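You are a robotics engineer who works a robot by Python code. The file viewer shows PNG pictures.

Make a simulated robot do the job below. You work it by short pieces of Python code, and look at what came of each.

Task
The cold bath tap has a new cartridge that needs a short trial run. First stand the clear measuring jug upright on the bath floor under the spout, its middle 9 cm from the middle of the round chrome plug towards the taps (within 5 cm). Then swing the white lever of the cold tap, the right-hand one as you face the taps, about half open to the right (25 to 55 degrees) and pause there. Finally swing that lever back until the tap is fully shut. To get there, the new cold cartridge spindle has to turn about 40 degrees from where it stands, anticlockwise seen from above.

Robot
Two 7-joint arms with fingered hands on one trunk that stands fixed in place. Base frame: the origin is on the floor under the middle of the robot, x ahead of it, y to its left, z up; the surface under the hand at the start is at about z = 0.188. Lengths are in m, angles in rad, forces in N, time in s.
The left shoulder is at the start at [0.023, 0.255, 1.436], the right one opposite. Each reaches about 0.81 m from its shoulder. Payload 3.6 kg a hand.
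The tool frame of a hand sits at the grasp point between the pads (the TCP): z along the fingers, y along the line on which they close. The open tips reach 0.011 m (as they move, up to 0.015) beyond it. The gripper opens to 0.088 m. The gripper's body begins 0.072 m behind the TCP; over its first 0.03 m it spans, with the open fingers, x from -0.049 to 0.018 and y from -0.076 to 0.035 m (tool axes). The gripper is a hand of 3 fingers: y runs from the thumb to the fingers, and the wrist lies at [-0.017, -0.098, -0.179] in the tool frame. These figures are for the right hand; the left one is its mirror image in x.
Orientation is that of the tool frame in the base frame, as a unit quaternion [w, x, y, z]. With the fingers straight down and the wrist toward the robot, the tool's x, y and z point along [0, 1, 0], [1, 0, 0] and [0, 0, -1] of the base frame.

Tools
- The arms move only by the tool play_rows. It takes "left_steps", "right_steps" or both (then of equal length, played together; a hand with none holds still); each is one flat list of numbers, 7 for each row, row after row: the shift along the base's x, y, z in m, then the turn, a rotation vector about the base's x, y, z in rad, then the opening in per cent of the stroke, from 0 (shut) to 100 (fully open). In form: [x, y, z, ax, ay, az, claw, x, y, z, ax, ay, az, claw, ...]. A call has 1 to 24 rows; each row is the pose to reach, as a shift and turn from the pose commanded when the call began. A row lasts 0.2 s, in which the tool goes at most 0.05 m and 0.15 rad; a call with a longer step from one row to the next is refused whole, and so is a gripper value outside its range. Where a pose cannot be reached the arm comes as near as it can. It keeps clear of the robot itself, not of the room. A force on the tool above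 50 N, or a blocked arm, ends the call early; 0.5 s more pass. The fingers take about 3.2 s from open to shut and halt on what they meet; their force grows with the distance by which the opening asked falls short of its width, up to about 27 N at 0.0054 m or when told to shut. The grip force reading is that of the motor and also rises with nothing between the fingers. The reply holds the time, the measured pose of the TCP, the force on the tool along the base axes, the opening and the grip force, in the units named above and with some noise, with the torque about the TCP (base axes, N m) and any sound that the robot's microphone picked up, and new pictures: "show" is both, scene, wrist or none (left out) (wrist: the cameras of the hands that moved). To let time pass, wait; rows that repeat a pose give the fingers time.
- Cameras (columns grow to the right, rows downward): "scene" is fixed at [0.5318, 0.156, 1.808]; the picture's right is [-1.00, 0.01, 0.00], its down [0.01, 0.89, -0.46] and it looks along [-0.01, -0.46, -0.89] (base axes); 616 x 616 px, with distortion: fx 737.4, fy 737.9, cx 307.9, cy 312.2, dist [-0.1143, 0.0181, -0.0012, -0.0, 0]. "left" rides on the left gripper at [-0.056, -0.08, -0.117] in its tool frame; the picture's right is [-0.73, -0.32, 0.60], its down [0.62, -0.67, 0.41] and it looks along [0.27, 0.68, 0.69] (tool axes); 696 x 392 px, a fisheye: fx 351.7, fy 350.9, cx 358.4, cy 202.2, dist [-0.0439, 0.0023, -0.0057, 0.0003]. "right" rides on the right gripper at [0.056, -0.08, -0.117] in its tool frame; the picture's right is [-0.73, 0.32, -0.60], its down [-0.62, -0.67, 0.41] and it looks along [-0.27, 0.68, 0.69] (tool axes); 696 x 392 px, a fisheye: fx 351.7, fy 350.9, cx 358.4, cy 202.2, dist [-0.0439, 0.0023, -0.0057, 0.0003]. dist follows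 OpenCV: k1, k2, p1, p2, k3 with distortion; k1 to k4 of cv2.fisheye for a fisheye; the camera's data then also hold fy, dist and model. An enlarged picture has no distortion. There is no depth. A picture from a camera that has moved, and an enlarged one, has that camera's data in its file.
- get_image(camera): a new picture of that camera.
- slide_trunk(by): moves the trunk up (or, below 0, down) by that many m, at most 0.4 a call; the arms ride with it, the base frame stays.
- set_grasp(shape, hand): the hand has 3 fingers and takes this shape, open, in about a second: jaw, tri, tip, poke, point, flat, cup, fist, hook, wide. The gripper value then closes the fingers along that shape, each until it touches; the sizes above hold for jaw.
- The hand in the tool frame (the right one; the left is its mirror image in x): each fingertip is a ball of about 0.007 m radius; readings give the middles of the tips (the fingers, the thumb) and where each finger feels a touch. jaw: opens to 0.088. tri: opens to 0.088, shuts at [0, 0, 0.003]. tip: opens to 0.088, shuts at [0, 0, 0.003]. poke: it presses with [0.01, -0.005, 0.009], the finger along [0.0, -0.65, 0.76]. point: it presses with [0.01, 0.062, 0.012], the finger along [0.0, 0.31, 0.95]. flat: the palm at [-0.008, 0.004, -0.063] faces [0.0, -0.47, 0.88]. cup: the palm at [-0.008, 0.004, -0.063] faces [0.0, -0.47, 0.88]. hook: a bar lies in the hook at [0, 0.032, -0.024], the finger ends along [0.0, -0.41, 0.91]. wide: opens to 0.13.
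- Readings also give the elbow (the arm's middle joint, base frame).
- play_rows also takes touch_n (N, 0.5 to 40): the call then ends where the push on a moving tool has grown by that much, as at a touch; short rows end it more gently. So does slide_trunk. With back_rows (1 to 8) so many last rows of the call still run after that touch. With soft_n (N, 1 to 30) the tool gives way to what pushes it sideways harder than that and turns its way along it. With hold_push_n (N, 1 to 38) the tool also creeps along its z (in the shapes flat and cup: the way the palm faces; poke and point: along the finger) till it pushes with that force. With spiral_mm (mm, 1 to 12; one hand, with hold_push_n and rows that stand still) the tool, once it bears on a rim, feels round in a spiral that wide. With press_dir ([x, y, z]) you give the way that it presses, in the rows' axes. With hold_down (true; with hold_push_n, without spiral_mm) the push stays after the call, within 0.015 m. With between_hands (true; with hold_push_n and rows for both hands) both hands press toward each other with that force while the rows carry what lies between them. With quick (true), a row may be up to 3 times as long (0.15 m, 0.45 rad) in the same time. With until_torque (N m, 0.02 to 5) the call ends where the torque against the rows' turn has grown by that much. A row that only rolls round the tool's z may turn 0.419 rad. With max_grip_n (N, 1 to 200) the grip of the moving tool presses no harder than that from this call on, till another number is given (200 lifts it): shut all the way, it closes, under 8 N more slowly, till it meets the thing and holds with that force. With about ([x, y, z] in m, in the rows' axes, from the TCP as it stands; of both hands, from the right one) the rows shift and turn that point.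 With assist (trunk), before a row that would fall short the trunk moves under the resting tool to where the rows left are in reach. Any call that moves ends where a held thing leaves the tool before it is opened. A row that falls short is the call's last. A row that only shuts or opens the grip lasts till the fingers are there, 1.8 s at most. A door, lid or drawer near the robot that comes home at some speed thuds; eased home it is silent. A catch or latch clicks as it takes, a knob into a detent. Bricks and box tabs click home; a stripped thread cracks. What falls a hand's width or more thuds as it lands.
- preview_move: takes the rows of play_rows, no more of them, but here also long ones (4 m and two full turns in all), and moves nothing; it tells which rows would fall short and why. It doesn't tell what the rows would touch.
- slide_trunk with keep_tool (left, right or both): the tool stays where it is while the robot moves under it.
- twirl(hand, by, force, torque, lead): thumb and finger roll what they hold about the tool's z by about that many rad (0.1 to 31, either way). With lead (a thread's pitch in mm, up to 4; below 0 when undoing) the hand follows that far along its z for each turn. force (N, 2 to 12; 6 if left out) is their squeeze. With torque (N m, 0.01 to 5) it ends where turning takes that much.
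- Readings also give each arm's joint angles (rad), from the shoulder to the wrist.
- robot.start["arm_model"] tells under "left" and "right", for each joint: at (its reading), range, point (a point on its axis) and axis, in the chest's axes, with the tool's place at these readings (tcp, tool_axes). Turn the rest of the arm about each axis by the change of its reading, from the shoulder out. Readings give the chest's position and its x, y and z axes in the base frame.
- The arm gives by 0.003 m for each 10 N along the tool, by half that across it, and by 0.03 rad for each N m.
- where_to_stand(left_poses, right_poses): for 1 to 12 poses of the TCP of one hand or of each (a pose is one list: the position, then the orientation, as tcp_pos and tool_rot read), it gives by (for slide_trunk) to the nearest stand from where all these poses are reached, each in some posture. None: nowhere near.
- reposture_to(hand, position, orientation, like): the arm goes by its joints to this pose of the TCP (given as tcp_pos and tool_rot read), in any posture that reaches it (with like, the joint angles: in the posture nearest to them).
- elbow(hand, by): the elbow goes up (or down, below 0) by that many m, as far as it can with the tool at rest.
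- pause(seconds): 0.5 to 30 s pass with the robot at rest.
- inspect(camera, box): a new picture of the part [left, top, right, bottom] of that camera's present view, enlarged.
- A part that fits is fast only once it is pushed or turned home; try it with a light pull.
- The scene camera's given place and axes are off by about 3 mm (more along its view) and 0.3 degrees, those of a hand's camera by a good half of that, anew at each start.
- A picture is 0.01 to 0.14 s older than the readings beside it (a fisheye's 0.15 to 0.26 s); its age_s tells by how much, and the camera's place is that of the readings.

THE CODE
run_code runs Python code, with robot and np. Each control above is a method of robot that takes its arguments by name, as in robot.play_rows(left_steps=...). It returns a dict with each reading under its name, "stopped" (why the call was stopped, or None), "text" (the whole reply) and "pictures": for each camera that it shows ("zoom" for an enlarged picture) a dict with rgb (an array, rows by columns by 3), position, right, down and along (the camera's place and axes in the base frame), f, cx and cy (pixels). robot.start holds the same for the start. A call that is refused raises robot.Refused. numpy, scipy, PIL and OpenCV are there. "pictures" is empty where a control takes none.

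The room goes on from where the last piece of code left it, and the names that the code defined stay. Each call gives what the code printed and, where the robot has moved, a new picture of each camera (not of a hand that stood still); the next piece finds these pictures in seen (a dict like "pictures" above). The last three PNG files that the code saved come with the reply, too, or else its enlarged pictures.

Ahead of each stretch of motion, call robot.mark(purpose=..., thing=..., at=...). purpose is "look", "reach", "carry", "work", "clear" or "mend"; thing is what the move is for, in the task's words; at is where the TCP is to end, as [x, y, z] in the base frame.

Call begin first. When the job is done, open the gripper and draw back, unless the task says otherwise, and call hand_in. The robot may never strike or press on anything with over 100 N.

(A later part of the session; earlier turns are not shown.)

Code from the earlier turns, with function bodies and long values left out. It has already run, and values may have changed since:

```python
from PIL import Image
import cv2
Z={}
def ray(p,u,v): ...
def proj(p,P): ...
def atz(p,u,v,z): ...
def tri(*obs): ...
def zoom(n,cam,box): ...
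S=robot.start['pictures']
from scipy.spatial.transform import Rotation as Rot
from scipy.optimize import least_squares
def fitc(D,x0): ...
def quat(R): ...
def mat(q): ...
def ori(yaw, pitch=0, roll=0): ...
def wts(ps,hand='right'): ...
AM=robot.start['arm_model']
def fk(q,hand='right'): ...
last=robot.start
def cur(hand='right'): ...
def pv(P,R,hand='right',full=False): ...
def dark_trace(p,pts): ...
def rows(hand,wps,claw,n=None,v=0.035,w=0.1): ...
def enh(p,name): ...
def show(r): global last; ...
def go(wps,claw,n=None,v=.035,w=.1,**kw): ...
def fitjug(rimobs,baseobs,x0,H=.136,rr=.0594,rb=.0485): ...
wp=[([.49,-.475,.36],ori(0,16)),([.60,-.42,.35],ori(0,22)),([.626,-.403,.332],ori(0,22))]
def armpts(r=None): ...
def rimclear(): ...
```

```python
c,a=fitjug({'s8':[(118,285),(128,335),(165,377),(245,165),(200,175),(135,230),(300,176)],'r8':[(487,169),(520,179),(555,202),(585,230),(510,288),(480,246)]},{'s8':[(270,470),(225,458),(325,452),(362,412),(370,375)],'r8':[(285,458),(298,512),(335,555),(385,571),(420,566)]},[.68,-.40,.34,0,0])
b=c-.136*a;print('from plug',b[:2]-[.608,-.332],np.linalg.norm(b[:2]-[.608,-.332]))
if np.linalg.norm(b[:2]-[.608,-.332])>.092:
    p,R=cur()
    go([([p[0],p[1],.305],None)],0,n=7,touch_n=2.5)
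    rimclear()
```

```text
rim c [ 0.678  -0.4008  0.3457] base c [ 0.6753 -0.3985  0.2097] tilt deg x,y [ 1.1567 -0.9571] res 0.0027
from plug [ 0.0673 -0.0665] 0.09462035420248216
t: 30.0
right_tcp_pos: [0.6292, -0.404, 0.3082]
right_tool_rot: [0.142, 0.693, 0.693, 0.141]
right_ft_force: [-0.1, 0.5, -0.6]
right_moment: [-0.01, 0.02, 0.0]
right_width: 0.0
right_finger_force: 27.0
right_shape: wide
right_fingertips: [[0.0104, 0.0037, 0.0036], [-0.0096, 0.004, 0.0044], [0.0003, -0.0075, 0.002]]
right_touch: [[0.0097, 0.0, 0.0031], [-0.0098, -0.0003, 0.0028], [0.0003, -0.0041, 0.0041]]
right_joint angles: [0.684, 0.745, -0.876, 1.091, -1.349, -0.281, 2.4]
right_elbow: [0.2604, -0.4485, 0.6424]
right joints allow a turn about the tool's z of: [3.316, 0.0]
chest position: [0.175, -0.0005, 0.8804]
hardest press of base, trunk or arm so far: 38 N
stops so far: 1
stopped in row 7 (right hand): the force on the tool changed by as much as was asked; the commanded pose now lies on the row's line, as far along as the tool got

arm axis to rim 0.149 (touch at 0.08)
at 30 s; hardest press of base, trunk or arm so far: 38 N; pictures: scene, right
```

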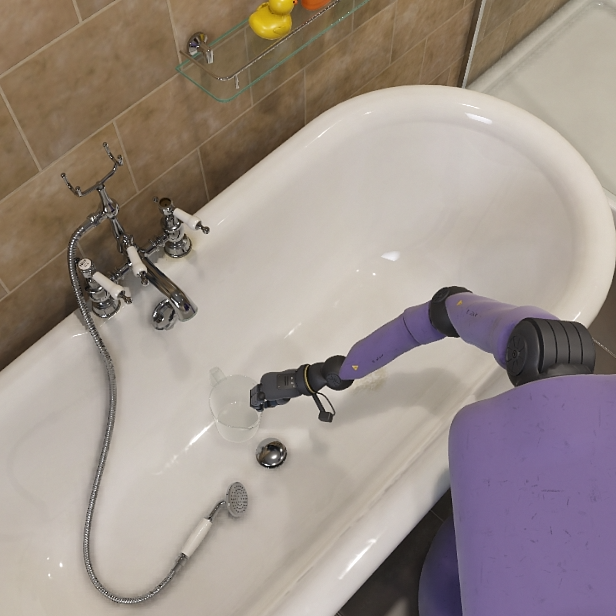

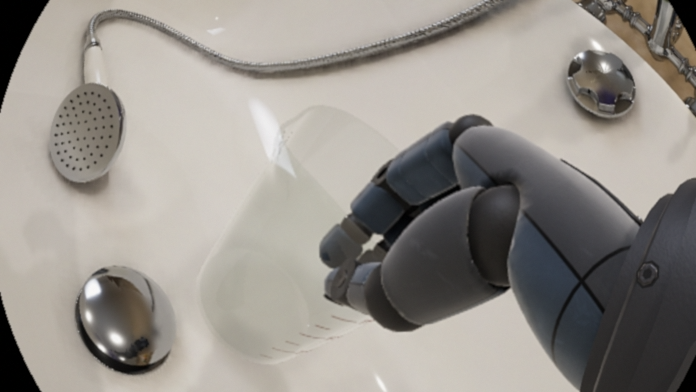

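```python
robot.mark(purpose='clear',thing='clear measuring jug',at=[.60,-.42,.42])
show(robot.play_rows(right_steps=[0,0,0,0,0,0,36]))
zoom('s9','scene',[180,335,320,475]);zoom('r9','right',[100,52,440,392])
```

```text
t: 31.4
right_tcp_pos: [0.6302, -0.4042, 0.309]
right_tool_rot: [0.142, 0.693, 0.693, 0.142]
right_ft_force: [-0.6, -0.4, 0.1]
right_mean force: [-0.26, -0.01, -0.14]
right_moment: [0.0, 0.0, -0.02]
right_width: 0.0453
right_finger_force: 0.1
right_shape: wide
right_fingertips: [[0.0094, 0.0297, 0.0025], [-0.0099, 0.0297, 0.0032], [0.0001, -0.0315, 0.001]]
right_joint angles: [0.686, 0.744, -0.876, 1.086, -1.361, -0.281, 2.412]
right_elbow: [0.261, -0.4507, 0.6388]
right joints allow a turn about the tool's z of: [3.316, 0.0]
chest position: [0.1749, -0.0005, 0.8805]
hardest press of base, trunk or arm so far: 38 N
stops so far: 1
at 31 s; hardest press of base, trunk or arm so far: 38 N; pictures: scene, right, 375_zoom.png, 376_zoom.png
```

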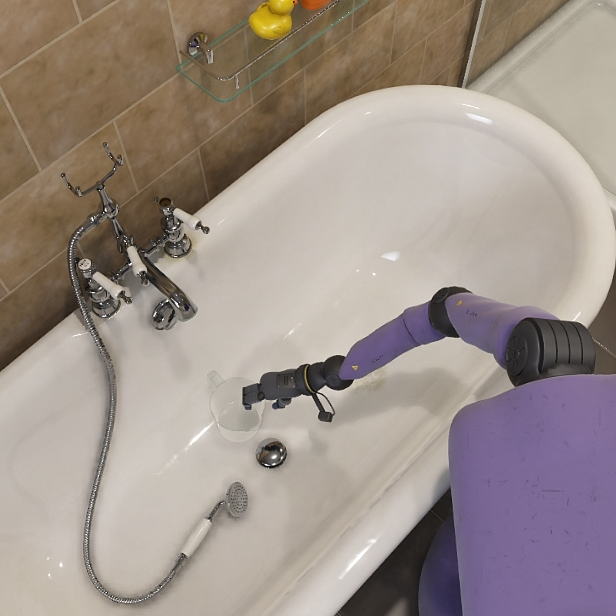

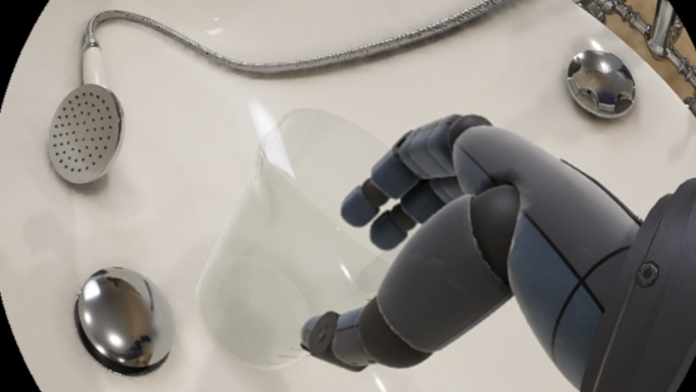

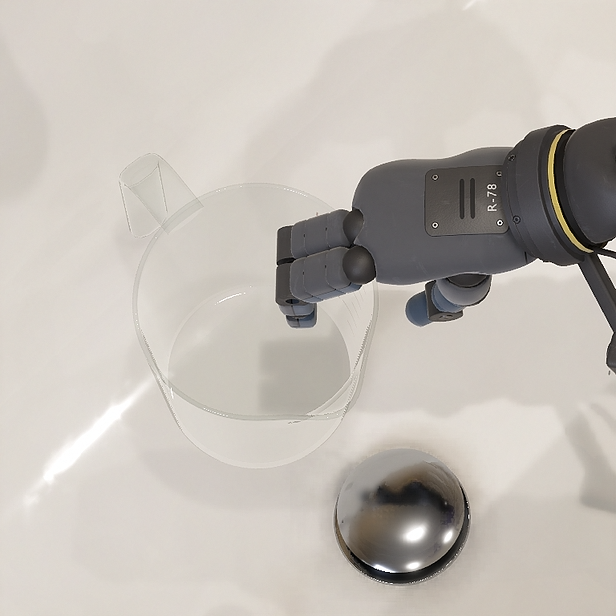

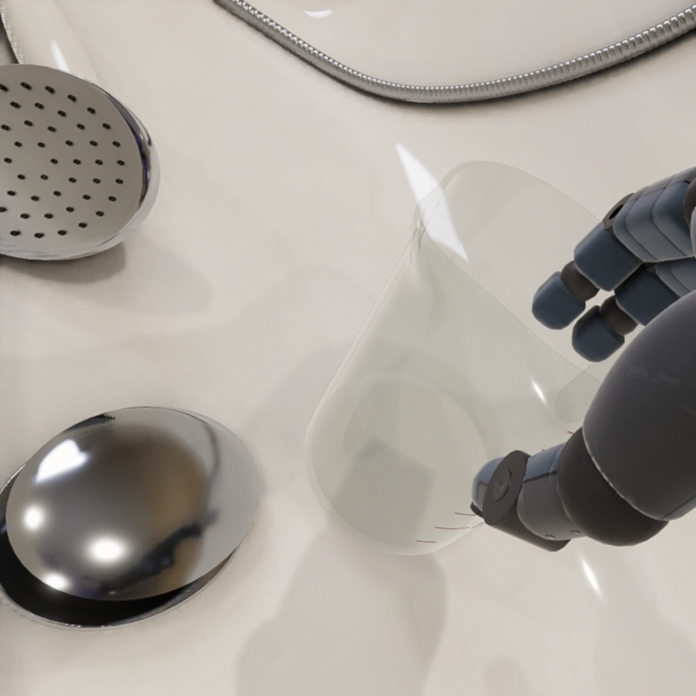

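```python
c,a=fitjug({'s9':[(132,300),(143,350),(180,392),(255,182),(210,191),(148,245),(310,194),(379,305)],'r9':[(477,160),(520,170),(560,190),(595,215),(510,310),(470,276)]},{'s9':[(262,468),(220,459),(310,456),(335,432),(185,432)],'r9':[(304,445),(315,495),(350,537),(405,555),(445,547)]},[.68,-.40,.34,0,0])
b=c-.136*a;print('from plug',b[:2]-[.608,-.332],np.linalg.norm(b[:2]-[.608,-.332]))
PIV=np.array([.7739,-.6215,.735]);A0=144.0
def lever_pose(ang,r=.055,lean=50,back=0,dz=0):
    u=np.array([np.cos(np.radians(ang)),np.sin(np.radians(ang)),0]);y=np.cross([0,0,1],u)
    z=-u*np.cos(np.radians(lean))-np.array([0,0,1])*np.sin(np.radians(lean));R=np.c_[np.cross(y,z),y,z]
    return PIV+r*u-back*z+[0,0,dz],R
rng=np.array(AM['right']['range'])
def ik(P,R,q0,wq=.01):
    C=np.array(last['chest axes']).T;c0=np.array(last['chest position'])
    def res(q):
        p,Rq,_=fk(q);return np.r_[C@p+c0-P,.3*Rot.from_matrix(C@Rq@R.T).as_rotvec(),wq*(q-q0)*[1,1,1,1,.4,.4,.4]]
    s=least_squares(res,np.clip(q0,rng[:,0]+.02,rng[:,1]-.02),bounds=(rng[:,0]+.01,rng[:,1]-.01));return s.x,np.linalg.norm(s.fun[:6]),fk(s.x)[2]@C.T+c0
from scipy.spatial.transform import Slerp
Pp,Rp=lever_pose(A0,back=.06)
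p0,Rc=cur();sl=Slerp([0,1],Rot.from_matrix([Rc,Rp]))
wp=[([.615,-.41,.39],Rc),([.60,-.47,.58],sl(.3).as_matrix()),([.635,-.525,.75],sl(.75).as_matrix()),(Pp,Rp)]
rs=rows('right',wp,36,n=24);X=np.array(rs).reshape(-1,7)
print(np.linalg.norm(np.diff(X[:,:3],axis=0),axis=1).max(),np.linalg.norm(np.diff(X[:,3:6],axis=0),axis=1).max())
print(robot.preview_move(right_steps=rs)['text'])
q=np.array(last['right_joint angles'])
for i,x in enumerate(X):
    q,e,pts=ik(p0+x[:3],Rot.from_rotvec(x[3:6]).as_matrix()@Rc,q)
    if i%2: print(i,q.round(2),round(e,4),'elb',pts[3].round(3),'wr',pts[5].round(3))
for an in (A0,A0+20,A0+45):
    q,e,pts=ik(*lever_pose(an),q);print(an,q.round(2),round(e,4),pts[3].round(3),pts[5].round(3))
print('cradle',tri((Z['taps'],207,30),(S['right'],533,100)),tri((Z['taps'],64,135),(S['right'],508,62)))
```

```text
rim c [ 0.6733 -0.3972  0.3326] base c [ 0.6833 -0.4046  0.1972] tilt deg x,y [-4.2184  3.1364] res 0.0029
from plug [ 0.0753 -0.0726] 0.10461756760781553
0.03570940657402813 0.150066025043865
every row is in reach
right fingertips at the last pose, as now bent (base frame): [[0.688, -0.596, 0.786], [0.675, -0.587, 0.773], [0.717, -0.541, 0.78]]
1 [ 0.65  0.89 -0.89  1.34 -0.95 -0.34  2.07] 0.0002 elb [ 0.25  -0.483  0.667] wr [ 0.461 -0.423  0.478]
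3 [ 0.63  1.06 -0.9   1.58 -0.67 -0.43  1.88] 0.0001 elb [ 0.24  -0.515  0.708] wr [ 0.453 -0.428  0.532]
5 [ 0.61  1.23 -0.87  1.81 -0.5  -0.6   1.92] 0.0001 elb [ 0.229 -0.541  0.753] wr [ 0.441 -0.43   0.589]
7 [ 0.61  1.38 -0.84  2.01 -0.35 -0.86  2.07] 0.0001 elb [ 0.223 -0.556  0.798] wr [ 0.431 -0.424  0.645]
9 [ 0.66  1.47 -0.79  2.14 -0.16 -1.09  2.18] 0.0 elb [ 0.222 -0.562  0.828] wr [ 0.434 -0.414  0.697]
11 [ 0.74  1.49 -0.7   2.21  0.04 -1.3   2.21] 0.0 elb [ 0.226 -0.563  0.838] wr [ 0.449 -0.402  0.748]
13 [ 0.86  1.41 -0.61  2.21  0.2  -1.53  2.19] 0.0001 elb [ 0.24  -0.559  0.823] wr [ 0.474 -0.391  0.796]
15 [ 1.01  1.27 -0.54  2.13  0.25 -1.77  2.16] 0.0001 elb [ 0.269 -0.547  0.795] wr [ 0.506 -0.384  0.835]
17 [ 1.15  1.13 -0.52  2.01  0.21 -1.93  2.15] 0.0001 elb [ 0.305 -0.529  0.776] wr [ 0.54  -0.385  0.862]
19 [ 1.41  1.09 -0.73  1.83  0.28 -2.    2.29] 0.0013 elb [ 0.336 -0.521  0.796] wr [ 0.581 -0.393  0.883]
21 [ 1.69  1.06 -1.01  1.63  0.41 -2.    2.45] 0.0005 elb [ 0.362 -0.513  0.828] wr [ 0.621 -0.403  0.898]
23 [ 1.76  0.98 -1.05  1.45  0.42 -2.    2.5 ] 0.0001 elb [ 0.385 -0.497  0.835] wr [ 0.652 -0.412  0.907]
144.0 [ 1.73  0.9  -1.08  1.23  0.38 -1.82  2.5 ] 0.0002 [ 0.4   -0.482  0.822] [ 0.683 -0.435  0.861]
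164.0 [ 1.66  1.14 -1.09  1.45  0.5  -1.52  2.32] 0.0002 [ 0.342 -0.525  0.83 ] [ 0.625 -0.477  0.861]
189.0 [ 1.62  1.33 -1.09  1.44  0.75 -1.03  1.93] 0.0001 [ 0.289 -0.55   0.846] [ 0.578 -0.553  0.861]
cradle (array([ 0.8185, -0.6039,  0.8988]), [0.0047, 0.0047]) (array([ 0.8773, -0.5365,  0.8997]), [0.0006, 0.0006])
at 31 s; hardest press of base, trunk or arm so far: 38 N; pictures: scene
```

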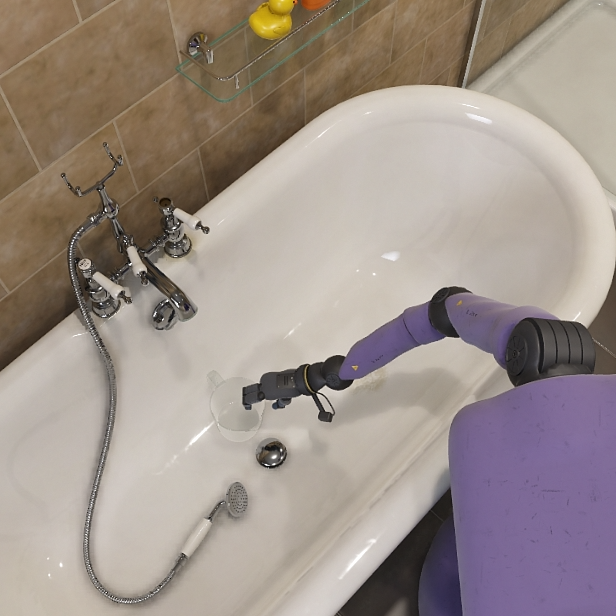

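```python
def circ(c,a,r):
    e=np.cross(a,[1,0,0]);e/=np.linalg.norm(e);f=np.cross(a,e);t=np.linspace(0,2*np.pi,40)
    return c+r*(np.cos(t)[:,None]*e+np.sin(t)[:,None]*f)
def over(k,cs,name):
    p=Z[k];A=p['rgb'].astype(float);g=np.clip(A,150,255);im=np.clip(150+(g-cv2.GaussianBlur(g,(0,0),12))*7,0,255).astype('uint8').copy()
    for C in cs:
        for u,v in proj(p,C): cv2.circle(im,(int(round(u)),int(round(v))),1,(255,0,0),-1)
    Image.fromarray(im).save(name)
cs=[circ(c,a,.0594),circ(b,a,.0485),circ(np.array([.608,-.332,.19]),np.array([0,0,1.]),.037)]
over('s9',cs,'a.png');over('r9',cs,'b.png')
print(fitc({'r9':[(150,406),(220,428),(260,490),(225,560),(130,600),(40,585),(6,520),(60,433)],'r3_plug':[(219,315),(245,255),(330,222),(450,255),(540,335),(566,410),(530,473),(440,492),(320,455)]},[.61,-.33,.2,.034]))
for uv in [(304,445),(315,495),(350,537),(405,555)]: print(atz(Z['r9'],*uv,.192))
```

```text
(array([ 0.6155, -0.3345,  0.1956,  0.0326]), np.float64(0.0021474603863249828))
[ 0.6615 -0.3645  0.192 ]
[ 0.6445 -0.3799  0.192 ]
[ 0.6367 -0.4009  0.192 ]
[ 0.6418 -0.4264  0.192 ]
at 31 s; hardest press of base, trunk or arm so far: 38 N; pictures: a.png, b.png
```

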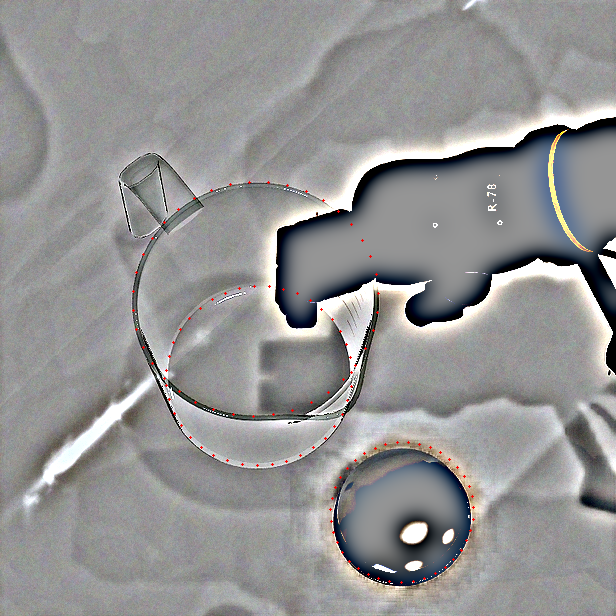

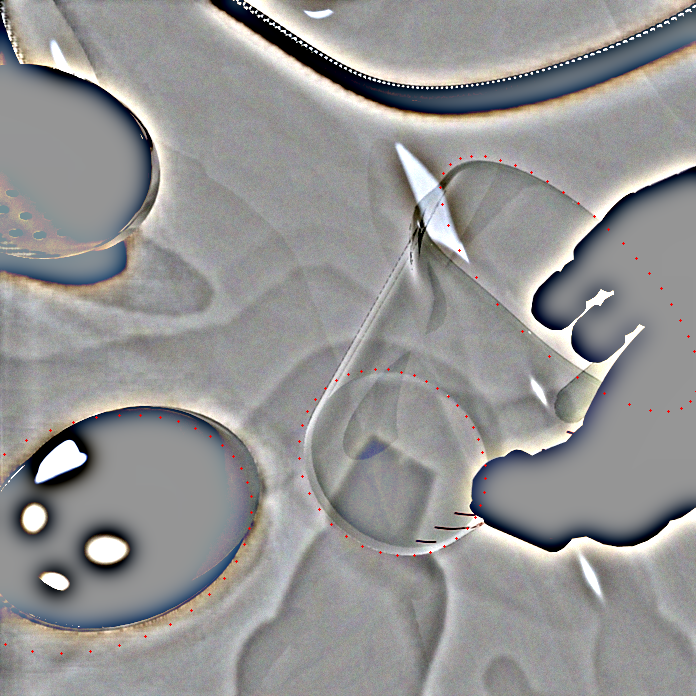

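```python
def ik(P,R,q0,wq=.01,W=np.ones(7)):
    C=np.array(last['chest axes']).T;c0=np.array(last['chest position'])
    def res(q):
        p,Rq,_=fk(q);return np.r_[C@p+c0-P,.3*Rot.from_matrix(C@Rq@R.T).as_rotvec(),wq*(q-q0)*W]
    s=least_squares(res,np.clip(q0,rng[:,0]+.02,rng[:,1]-.02),bounds=(rng[:,0]+.01,rng[:,1]-.01));return s.x,np.linalg.norm(s.fun[:6]),fk(s.x)[2]@C.T+c0
q=np.array([-0.522, 0.958, 0.12, 1.662, 0.745, -0.024, 0.215])
for t in np.linspace(0,1,20): q,e,pts=ik(np.array([.3515,-.5177,.352])*(1-t)+t*np.array([.563,-.446,.358]),ori(0,4+16.7*t),q)
print('replay',q.round(2),pts[3])
def clr(P):
    L=np.vstack([np.linspace(P[1],P[3],15),np.linspace(P[3],P[5],15)]);s=(L[:,0]-L[:,1])/2**.5
    return np.hypot(s-.36,L[:,2]-.58).min().round(3)
def sim(rs,every=3):
    X=np.array(rs).reshape(-1,7);p0,Rc=cur();q=np.array(last['right_joint angles'])
    for i,x in enumerate(X):
        R=Rot.from_rotvec(x[3:6]).as_matrix()@Rc
        q,e,pts=ik(p0+x[:3],R,q)
        if i%every==every-1 or i==len(X)-1: print(i,q.round(2),round(e,4),'elb',pts[3].round(3),'clr',clr(pts),'cam',(p0+x[:3]+R@[.056,-.08,-.117]).round(3))
for uv in [(272,242),(375,318),(420,337),(452,353)]:
    P=atz(Z['cold'],*uv,.735);print(P,np.linalg.norm(P-PIV),np.degrees(np.arctan2(*(P-PIV)[1::-1])))
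print(tri((Z['cold'],420,337),(Z['r2_cold'],335,313)),tri((Z['cold'],275,245),(Z['r2_cold'],425,335)))
Pp,Rp=lever_pose(A0+8,r=.05,lean=45,back=.06);Pp=lever_pose(A0,r=.05,lean=45,back=.06)[0]
p0,Rc=cur();sl=Slerp([0,1],Rot.from_matrix([Rc,Rp]))
wp=[([.622,-.408,.385],sl(.04).as_matrix()),([.615,-.49,.57],sl(.35).as_matrix()),([.645,-.545,.74],sl(.78).as_matrix()),(Pp,Rp)]
rs=rows('right',wp,36,n=24);X=np.array(rs).reshape(-1,7)
print(np.linalg.norm(np.diff(X[:,:3],axis=0),axis=1).max(),np.linalg.norm(np.diff(X[:,3:6],axis=0),axis=1).max())
print(robot.preview_move(right_steps=rs)['text']);sim(rs)
print((p0+X[:,:3]).round(3))
```

```text
replay [ 0.19  0.68 -0.11  1.46  0.59 -0.14  0.1 ] [ 0.1549 -0.4481  0.6303]
[ 0.7568 -0.6085  0.735 ] 0.021441915810852 142.7326417095419
[ 0.7315 -0.5868  0.735 ] 0.05480928260315738 140.67924760255312
[ 0.7208 -0.5813  0.735 ] 0.06660847547690063 142.89930495470298
[ 0.7131 -0.5768  0.735 ] 0.075454088460157 143.64088103538083
(array([ 0.7204, -0.582 ,  0.7369]), [0.0016, 0.0016]) (array([ 0.7557, -0.6075,  0.7366]), [0.0008, 0.0008])
0.034897078022392385 0.1226004918293477
every row is in reach
right fingertips at the last pose, as now bent (base frame): [[0.692, -0.598, 0.783], [0.68, -0.591, 0.769], [0.715, -0.539, 0.776]]
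2 [ 0.7   0.96 -0.99  1.43 -0.83 -0.45  2.08] 0.0004 elb [ 0.254 -0.496  0.684] clr 0.191 cam [ 0.505 -0.347  0.448]
5 [ 0.69  1.18 -0.96  1.74 -0.56 -0.66  2.04] 0.0001 elb [ 0.241 -0.532  0.738] clr 0.231 cam [ 0.508 -0.356  0.531]
8 [ 0.67  1.38 -0.87  1.96 -0.33 -0.9   2.21] 0.0001 elb [ 0.228 -0.556  0.798] clr 0.266 cam [ 0.523 -0.386  0.623]
11 [ 0.74  1.49 -0.78  2.09 -0.05 -1.14  2.3 ] 0.0001 elb [ 0.225 -0.563  0.835] clr 0.282 cam [ 0.548 -0.402  0.71 ]
14 [ 0.89  1.44 -0.65  2.11  0.2  -1.41  2.3 ] 0.0001 elb [ 0.237 -0.561  0.831] clr 0.281 cam [ 0.583 -0.418  0.789]
17 [ 1.08  1.27 -0.57  2.01  0.27 -1.69  2.27] 0.0001 elb [ 0.274 -0.547  0.8  ] clr 0.271 cam [ 0.62  -0.438  0.846]
20 [ 1.27  1.08 -0.58  1.81  0.22 -1.86  2.27] 0.0001 elb [ 0.326 -0.521  0.78 ] clr 0.265 cam [ 0.663 -0.46   0.881]
23 [ 1.42  0.94 -0.6   1.6   0.14 -1.92  2.3 ] 0.0001 elb [ 0.368 -0.495  0.779] clr 0.266 cam [ 0.699 -0.476  0.9  ]
[[ 0.628 -0.404  0.327]
 [ 0.625 -0.405  0.349]
 [ 0.623 -0.407  0.373]
 [ 0.621 -0.41   0.398]
 [ 0.62  -0.417  0.426]
 [ 0.618 -0.429  0.455]
 [ 0.617 -0.445  0.486]
 [ 0.616 -0.462  0.516]
 [ 0.615 -0.479  0.545]
 [ 0.615 -0.491  0.573]
 [ 0.616 -0.5    0.599]
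 [ 0.618 -0.508  0.625]
 [ 0.621 -0.516  0.65 ]
 [ 0.625 -0.522  0.673]
 [ 0.629 -0.529  0.695]
 [ 0.634 -0.534  0.713]
 [ 0.64  -0.54   0.728]
 [ 0.645 -0.545  0.741]
 [ 0.653 -0.55   0.751]
 [ 0.662 -0.555  0.759]
 [ 0.672 -0.559  0.766]
 [ 0.682 -0.562  0.771]
 [ 0.691 -0.565  0.775]
 [ 0.699 -0.567  0.777]]
at 31 s; hardest press of base, trunk or arm so far: 38 N; pictures: scene
```

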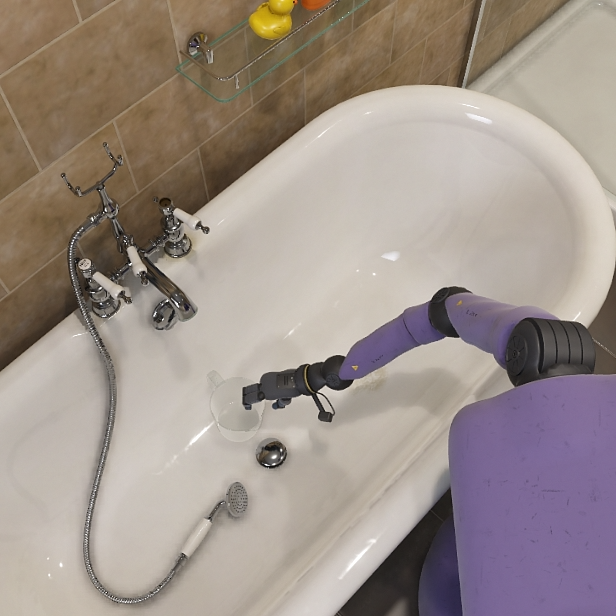

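```python
robot.mark(purpose='reach',thing='white lever of the cold tap',at=Pp.tolist())
show(robot.play_rows(right_steps=rs));rimclear()
zoom('s10','scene',[130,160,270,300]);zoom('r10','right',[230,90,470,330])
```

```text
t: 36.6
right_tcp_pos: [0.6996, -0.5655, 0.7779]
right_tool_rot: [0.093, 0.898, -0.22, 0.369]
right_ft_force: [0.7, 0.5, -1.0]
right_moment: [0.02, 0.01, 0.01]
right_width: 0.0451
right_finger_force: 0.1
right_shape: wide
right_fingertips: [[0.0094, 0.0297, 0.0025], [-0.0099, 0.0297, 0.0032], [0.0001, -0.0315, 0.001]]
right_joint angles: [1.395, 0.899, -0.538, 1.599, 0.089, -1.93, 2.248]
right_elbow: [0.3693, -0.489, 0.7728]
right joints allow a turn about the tool's z of: [0.698, -2.094]
chest position: [0.175, -0.0006, 0.881]
hardest press of base, trunk or arm so far: 38 N
stops so far: 1

arm axis to rim 0.263 (touch at 0.08)
at 37 s; hardest press of base, trunk or arm so far: 38 N; pictures: scene, right, 383_zoom.png, 384_zoom.png
```

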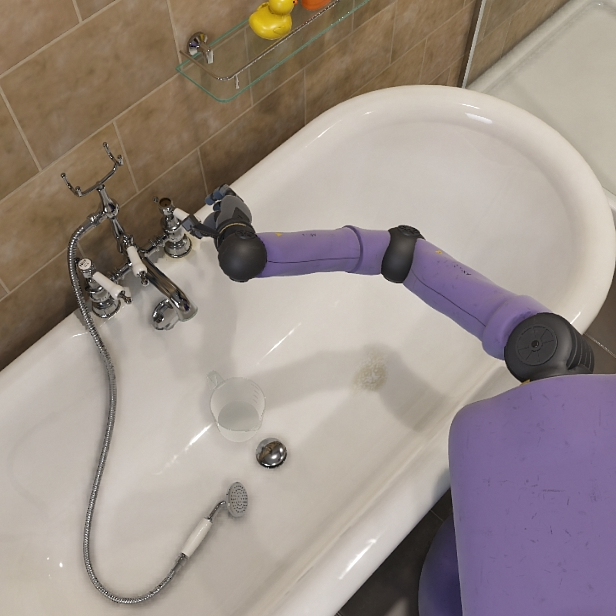

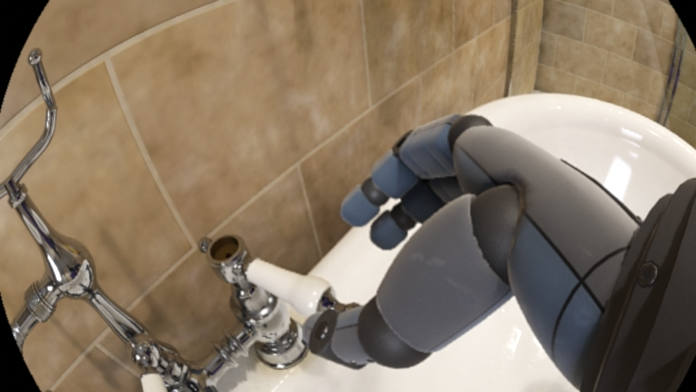

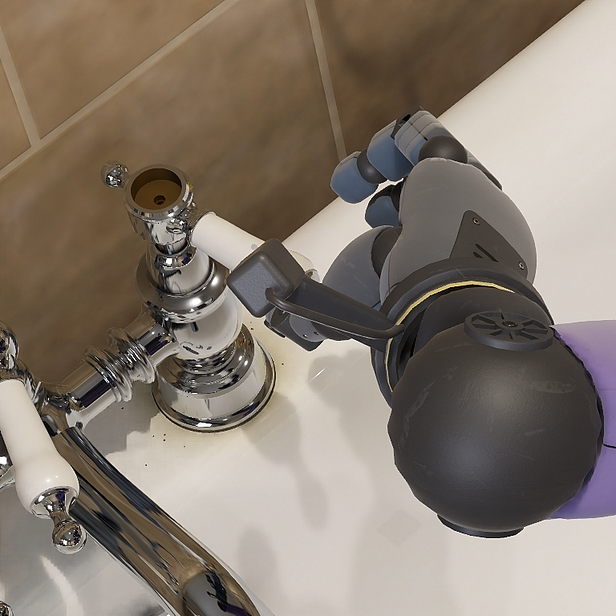

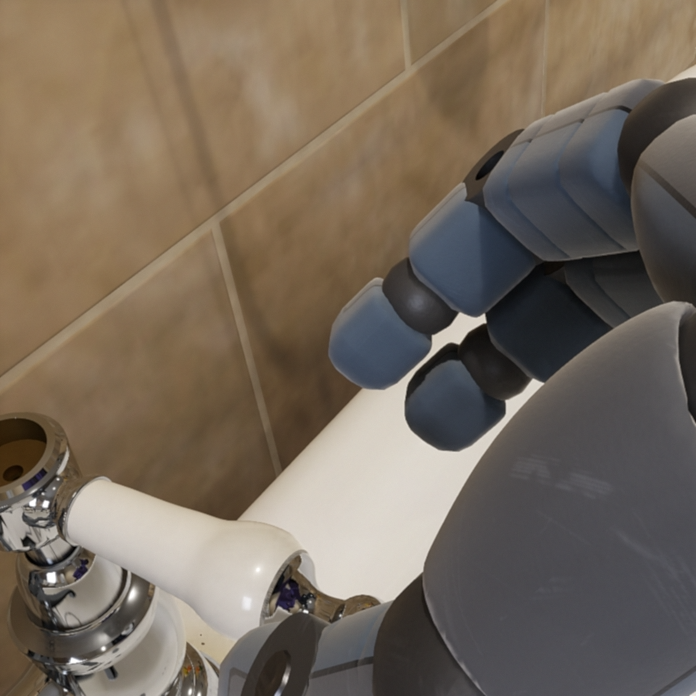

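```python
zoom('r11','right',[190,195,360,365]);zoom('jug_before','scene',[150,280,320,450])
```

```text
at 37 s; hardest press of base, trunk or arm so far: 38 N; pictures: 386_zoom.png, 387_zoom.png
```

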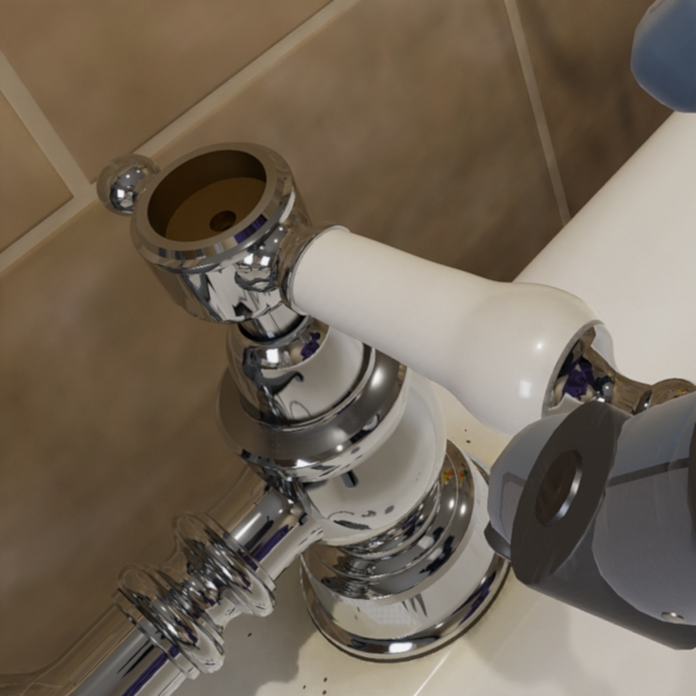

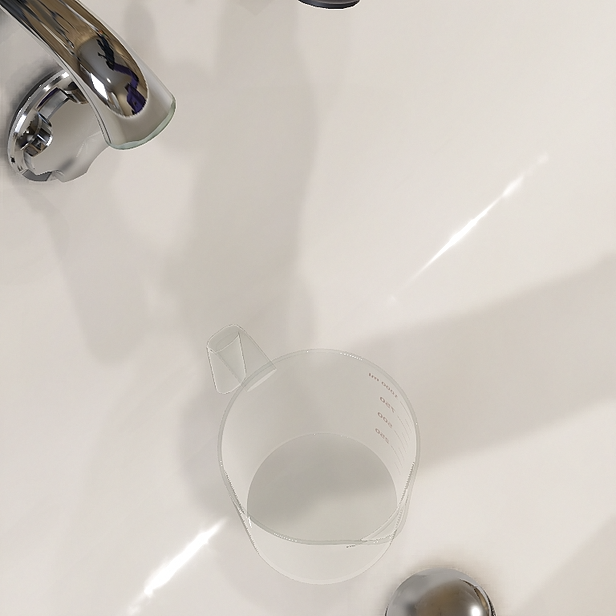

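```python
h=tri((Z['r11'],208,195),(Z['r2_cold'],520,315));w=tri((Z['r11'],530,358),(Z['r2_cold'],335,313));print(h,w,tri((Z['r11'],320,270),(Z['r2_cold'],425,335)))
h3=tri((Z['r11'],208,195),(Z['r2_cold'],520,315),(Z['cold'],194,174));w3=tri((Z['r11'],530,358),(Z['r2_cold'],335,313),(Z['cold'],420,337));print(h3,w3)
H=(h[0]+h3[0])/2;Wb=(w[0]+w3[0])/2
PIV=np.r_[H[:2],Wb[2]];A0=float(np.degrees(np.arctan2(*(Wb-PIV)[1::-1])));print(PIV,A0)
assert np.linalg.norm(PIV-[.774,-.6215,.736])<.006 and abs(A0-143.5)<3
RG=.047
Pg,Rg=lever_pose(A0,r=RG,lean=45)
rs=rows('right',[(Pg,Rg)],(36,28),n=7);sim(rs,7);print(robot.preview_move(right_steps=rs)['text'])
robot.mark(purpose='reach',thing='white lever of the cold tap',at=Pg.tolist())
show(robot.play_rows(right_steps=rs))
zoom('r12','right',[230,130,450,350])
```

```text
(array([ 0.7775, -0.6234,  0.7457]), [0.0005, 0.0005]) (array([ 0.724 , -0.5841,  0.7365]), [0.0004, 0.0004]) (array([ 0.7596, -0.6096,  0.736 ]), [0.0, 0.0])
(array([ 0.7754, -0.6218,  0.7462]), [0.0016, 0.0012, 0.0018]) (array([ 0.7223, -0.5828,  0.7364]), [0.0018, 0.0014, 0.0026])
[ 0.7765 -0.6226  0.7365] 143.74590650223132
6 [ 1.48  0.76 -0.61  1.22 -0.03 -1.8   2.34] 0.0001 elb [ 0.408 -0.456  0.77 ] clr 0.262 cam [ 0.751 -0.505  0.859]
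every row is in reach
right fingertips at the last pose, as now bent (base frame): [[0.727, -0.626, 0.741], [0.716, -0.617, 0.727], [0.757, -0.571, 0.735]]
t: 38.5
right_tcp_pos: [0.737, -0.5966, 0.7361]
right_tool_rot: [0.119, 0.876, -0.289, 0.367]
right_ft_force: [-0.5, 0.3, -0.2]
right_moment: [0.0, 0.01, 0.0]
right_width: 0.0372
right_finger_force: 0.0
right_shape: wide
right_fingertips: [[0.0095, 0.0261, 0.0023], [-0.0097, 0.0259, 0.0029], [-0.0005, -0.0261, 0.0023]]
right_joint angles: [1.471, 0.756, -0.59, 1.232, -0.042, -1.799, 2.335]
right_elbow: [0.4018, -0.4574, 0.7672]
right joints allow a turn about the tool's z of: [1.222, -2.269]
chest position: [0.1751, -0.0006, 0.881]
hardest press of base, trunk or arm so far: 38 N
stops so far: 1
at 38 s; hardest press of base, trunk or arm so far: 38 N; pictures: scene, right, 390_zoom.png
```

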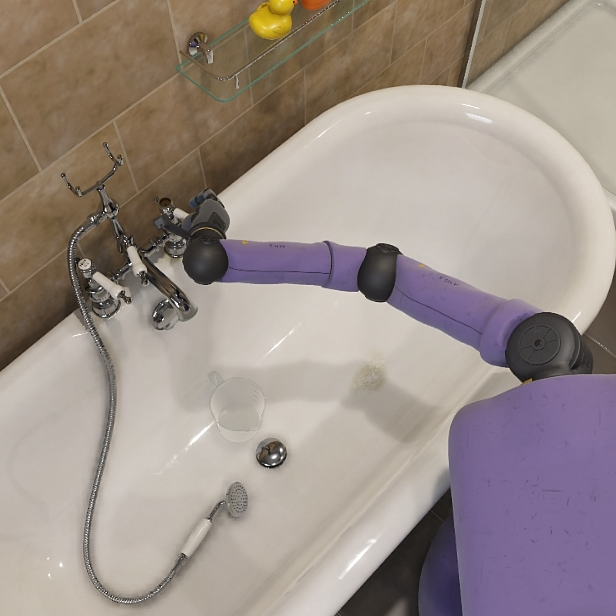

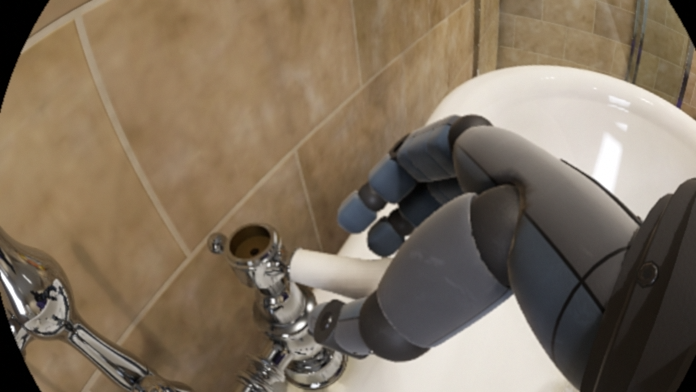

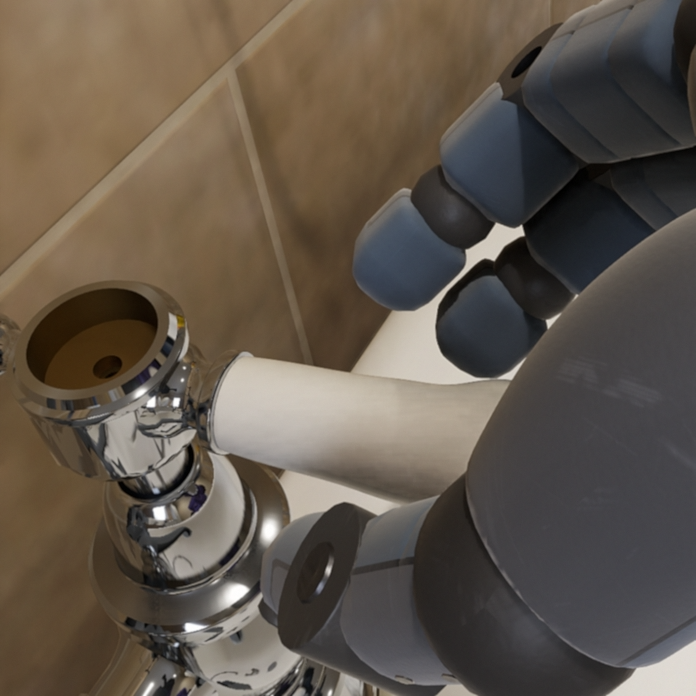

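```python
d=np.array([.001,.001,.0022])
show(robot.play_rows(right_steps=[*d,0,0,0,22,*d,0,0,0,0],max_grip_n=12))
zoom('r13','right',[200,130,420,350])
Pc,Rc=cur();ab=(PIV-Pc);ab[2]=0
def arc(deg,n):
    t=np.arange(1,n+1)/n;s=.5*t+.5*(3*t*t-2*t**3)
    return [float(x) for k in s for x in (0,0,0,0,0,np.radians(deg)*k,0)]
print(robot.preview_move(right_steps=rows('right',[lever_pose(A0+20,r=RG,lean=45),lever_pose(A0+42,r=RG,lean=45)],0,n=8))['text'])
```

```text
t: 41.0
right_tcp_pos: [0.739, -0.5967, 0.7385]
right_tool_rot: [0.12, 0.877, -0.288, 0.366]
right_ft_force: [-0.5, -1.5, 0.6]
right_moment: [-0.05, 0.02, 0.08]
right_width: 0.0111
right_finger_force: 12.3
right_shape: wide
right_fingertips: [[0.0106, 0.0115, 0.0036], [-0.01, 0.012, 0.0039], [0.0002, -0.0152, 0.0019]]
right_touch: [-, [-0.0097, 0.0074, 0.002], [-0.0006, -0.0105, 0.0033]]
right_joint angles: [1.482, 0.75, -0.592, 1.227, -0.045, -1.801, 2.328]
right_elbow: [0.4066, -0.4539, 0.7692]
right joints allow a turn about the tool's z of: [1.222, -2.269]
chest position: [0.1751, -0.0007, 0.881]
hardest press of base, trunk or arm so far: 38 N
stops so far: 1

every row is in reach
right fingertips at the last pose, as now bent (base frame): [[0.74, -0.636, 0.741], [0.726, -0.638, 0.727], [0.73, -0.611, 0.736]]
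at 41 s; hardest press of base, trunk or arm so far: 38 N; pictures: scene, right, 393_zoom.png
```

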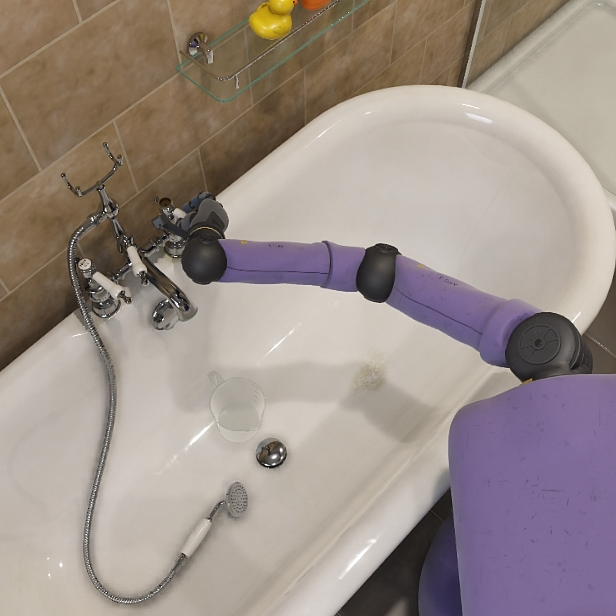

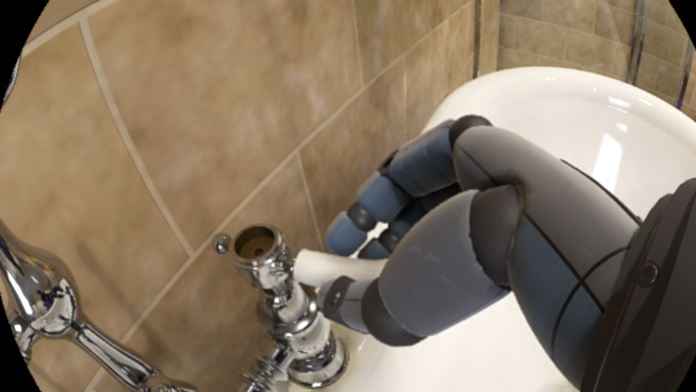

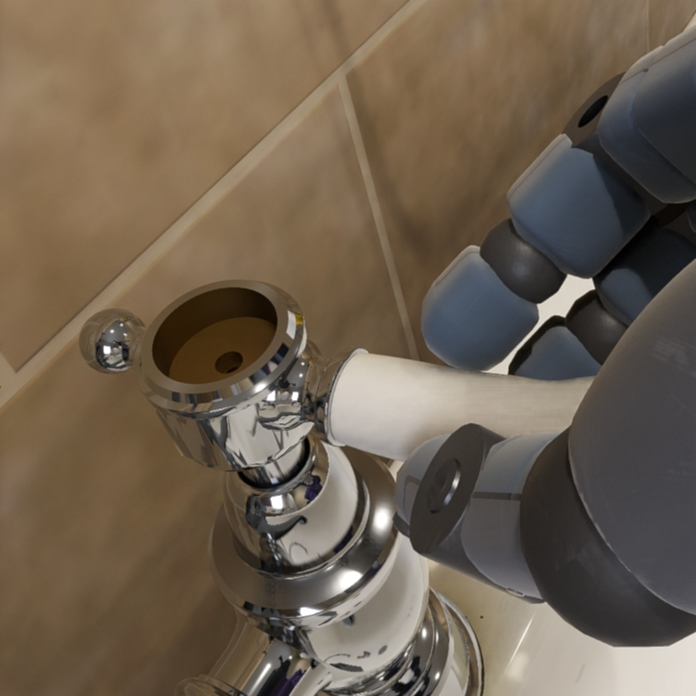

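```python
def turned():
    p,R=cur();return float(np.degrees(np.arctan2(*(p-PIV)[1::-1])-np.arctan2(*(Pc-PIV)[1::-1]))+180)%360-180,float(np.degrees(Rot.from_matrix(R@Rc.T).as_rotvec()[2]))
def about():
    a=PIV-cur()[0];a[2]=0;return a.tolist()
robot.mark(purpose='work',thing='white lever of the cold tap',at=lever_pose(A0+42,r=RG)[0].tolist())
r=show(robot.play_rows(right_steps=arc(42,8),about=about(),touch_n=22));T=turned();print('turned',T)
zoom('open_s','scene',[130,170,330,450]);zoom('open_r','right',[170,130,430,390])
if not r['stopped']:
    show(robot.pause(seconds=1.0))
    robot.mark(purpose='work',thing='white lever of the cold tap',at=Pc.tolist())
    show(robot.play_rows(right_steps=arc(-43,8),about=about()));print('turned',turned())
    zoom('shut_s','scene',[130,170,330,450])
```

```text
t: 43.3
right_tcp_pos: [0.731, -0.6248, 0.7386]
right_tool_rot: [-0.02, 0.921, 0.044, 0.386]
right_ft_force: [-1.9, 2.5, 1.2]
right_moment: [-0.01, 0.0, -0.04]
right_width: 0.0088
right_finger_force: 11.5
right_shape: wide
right_fingertips: [[0.0102, 0.0086, 0.0033], [-0.0096, 0.0099, 0.0031], [0.0011, -0.0168, 0.0031]]
right_touch: [[0.0065, 0.0046, 0.0062], [-0.0076, 0.005, 0.0034], [0.0007, -0.0115, 0.0028]]
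right_joint angles: [1.164, 1.152, -0.421, 1.468, 0.511, -1.15, 1.883]
right_elbow: [0.2985, -0.5362, 0.7862]
right joints allow a turn about the tool's z of: [1.396, -1.047]
chest position: [0.1749, -0.0006, 0.8804]
hardest press of base, trunk or arm so far: 38 N
stops so far: 1

turned (37.437110550753744, 41.890531704412204)
t: 44.3
right_tcp_pos: [0.731, -0.6249, 0.7387]
right_tool_rot: [-0.02, 0.922, 0.045, 0.385]
right_ft_force: [-3.0, 2.9, 0.6]
right_mean force: [-2.12, 2.12, 1.04]
right_moment: [0.02, 0.01, -0.04]
right_width: 0.0088
right_finger_force: 12.4
right_shape: wide
right_fingertips: [[0.0102, 0.0086, 0.0033], [-0.0096, 0.0099, 0.0031], [0.0011, -0.0168, 0.0031]]
right_touch: [[0.0064, 0.005, 0.0055], [-0.0077, 0.0052, 0.0027], [0.0002, -0.0121, 0.0037]]
right_joint angles: [1.166, 1.154, -0.421, 1.468, 0.513, -1.15, 1.88]
right_elbow: [0.2985, -0.5362, 0.7862]
chest position: [0.1749, -0.0006, 0.8804]
hardest press of base, trunk or arm so far: 38 N
stops so far: 1

t: 46.1
right_tcp_pos: [0.7394, -0.5961, 0.7385]
right_tool_rot: [0.121, 0.874, -0.297, 0.365]
right_ft_force: [-6.3, -0.7, 1.7]
right_moment: [-0.03, 0.02, 0.04]
right_width: 0.0088
right_finger_force: 12.0
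right_shape: wide
right_fingertips: [[0.0104, 0.0118, 0.0045], [-0.01, 0.0122, 0.0043], [-0.0009, -0.0146, 0.0022]]
right_touch: [-, [-0.0104, 0.0073, 0.0034], [-0.001, -0.0085, 0.0035]]
right_joint angles: [1.501, 0.742, -0.6, 1.206, -0.047, -1.81, 2.337]
right_elbow: [0.4072, -0.4512, 0.7726]
right joints allow a turn about the tool's z of: [1.222, -2.269]
chest position: [0.175, -0.0008, 0.8796]
hardest press of base, trunk or arm so far: 38 N
stops so far: 1

turned (-0.906987630000117, -1.0589848309376948)
at 46 s; hardest press of base, trunk or arm so far: 38 N; pictures: scene, 397_zoom.png, 398_zoom.png, 401_zoom.png
```

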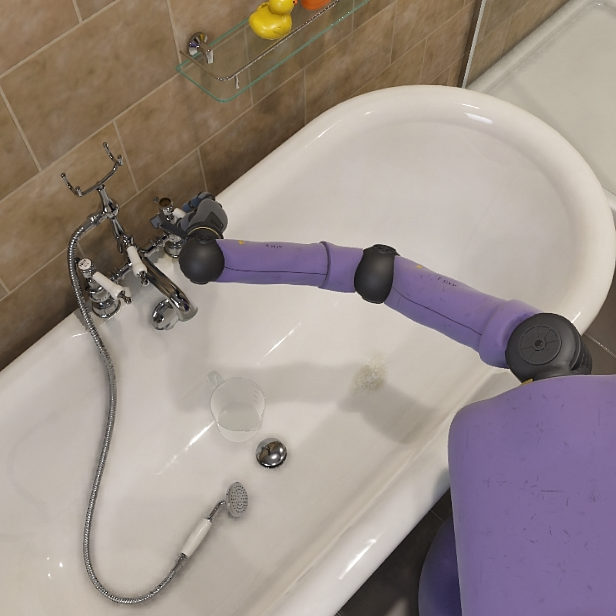

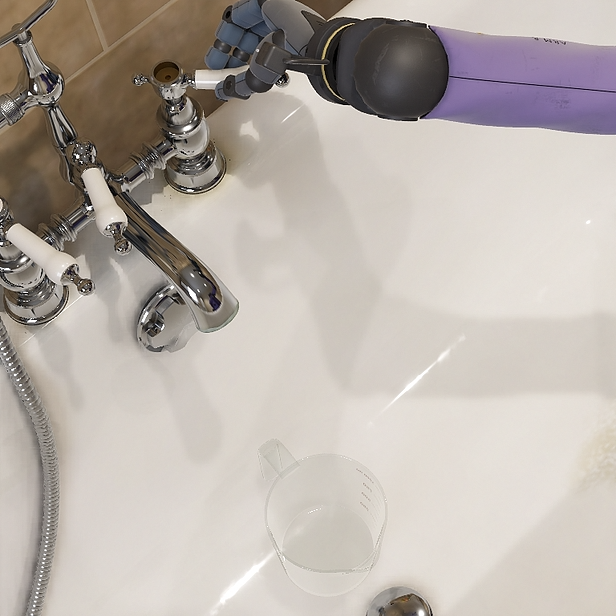

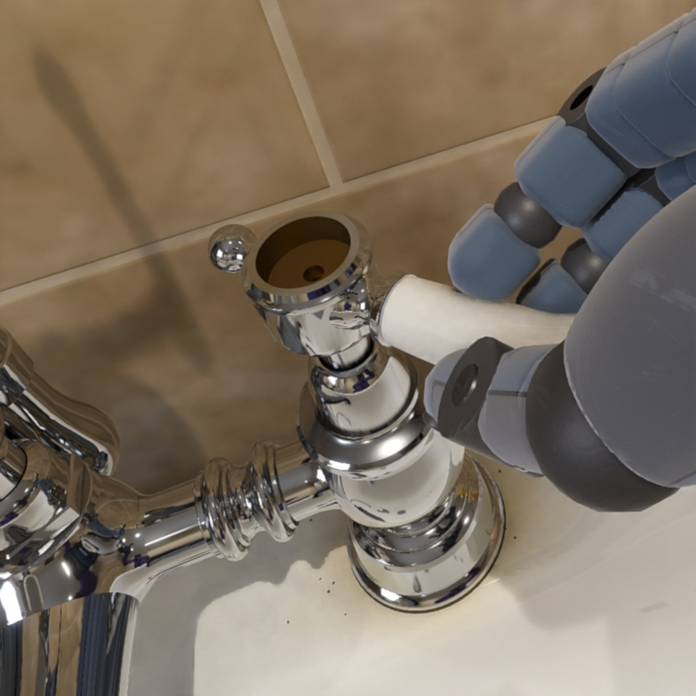

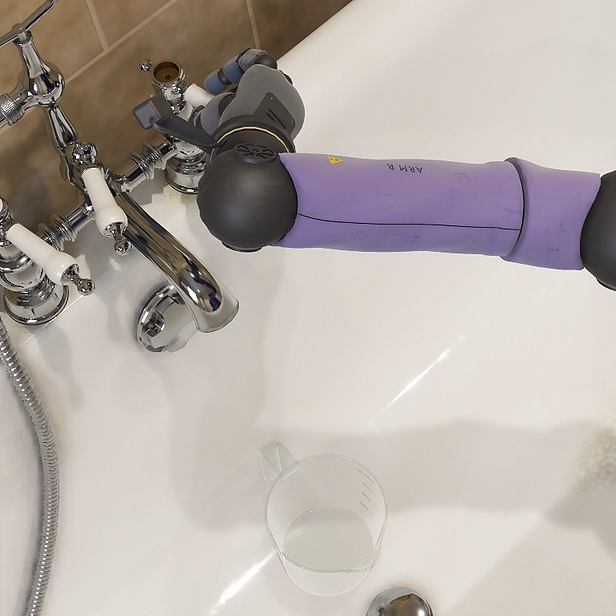

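```python
def crop(k,box,name,s=4):
    im=Image.fromarray(Z[k]['rgb']).crop(box);im=im.resize((im.width*s,im.height*s),Image.BICUBIC);im.save(name);return im
zoom('jug_after','scene',[150,280,320,450]);zoom('hub_s','scene',[150,190,190,230]);zoom('hub_r','right',[210,215,320,325])
crop('open_s',(120,40,300,120),'a.png',6)
Image.fromarray(np.hstack([Z['jug_before']['rgb'],Z['jug_after']['rgb']])).save('b.png')
Image.fromarray(np.hstack([Z['cold2']['rgb'],Z['hub_s']['rgb'],cv2.resize(Z['hub_r']['rgb'],(616,616))])).save('c.png')
```

```text
at 46 s; hardest press of base, trunk or arm so far: 38 N; pictures: a.png, b.png, c.png
```

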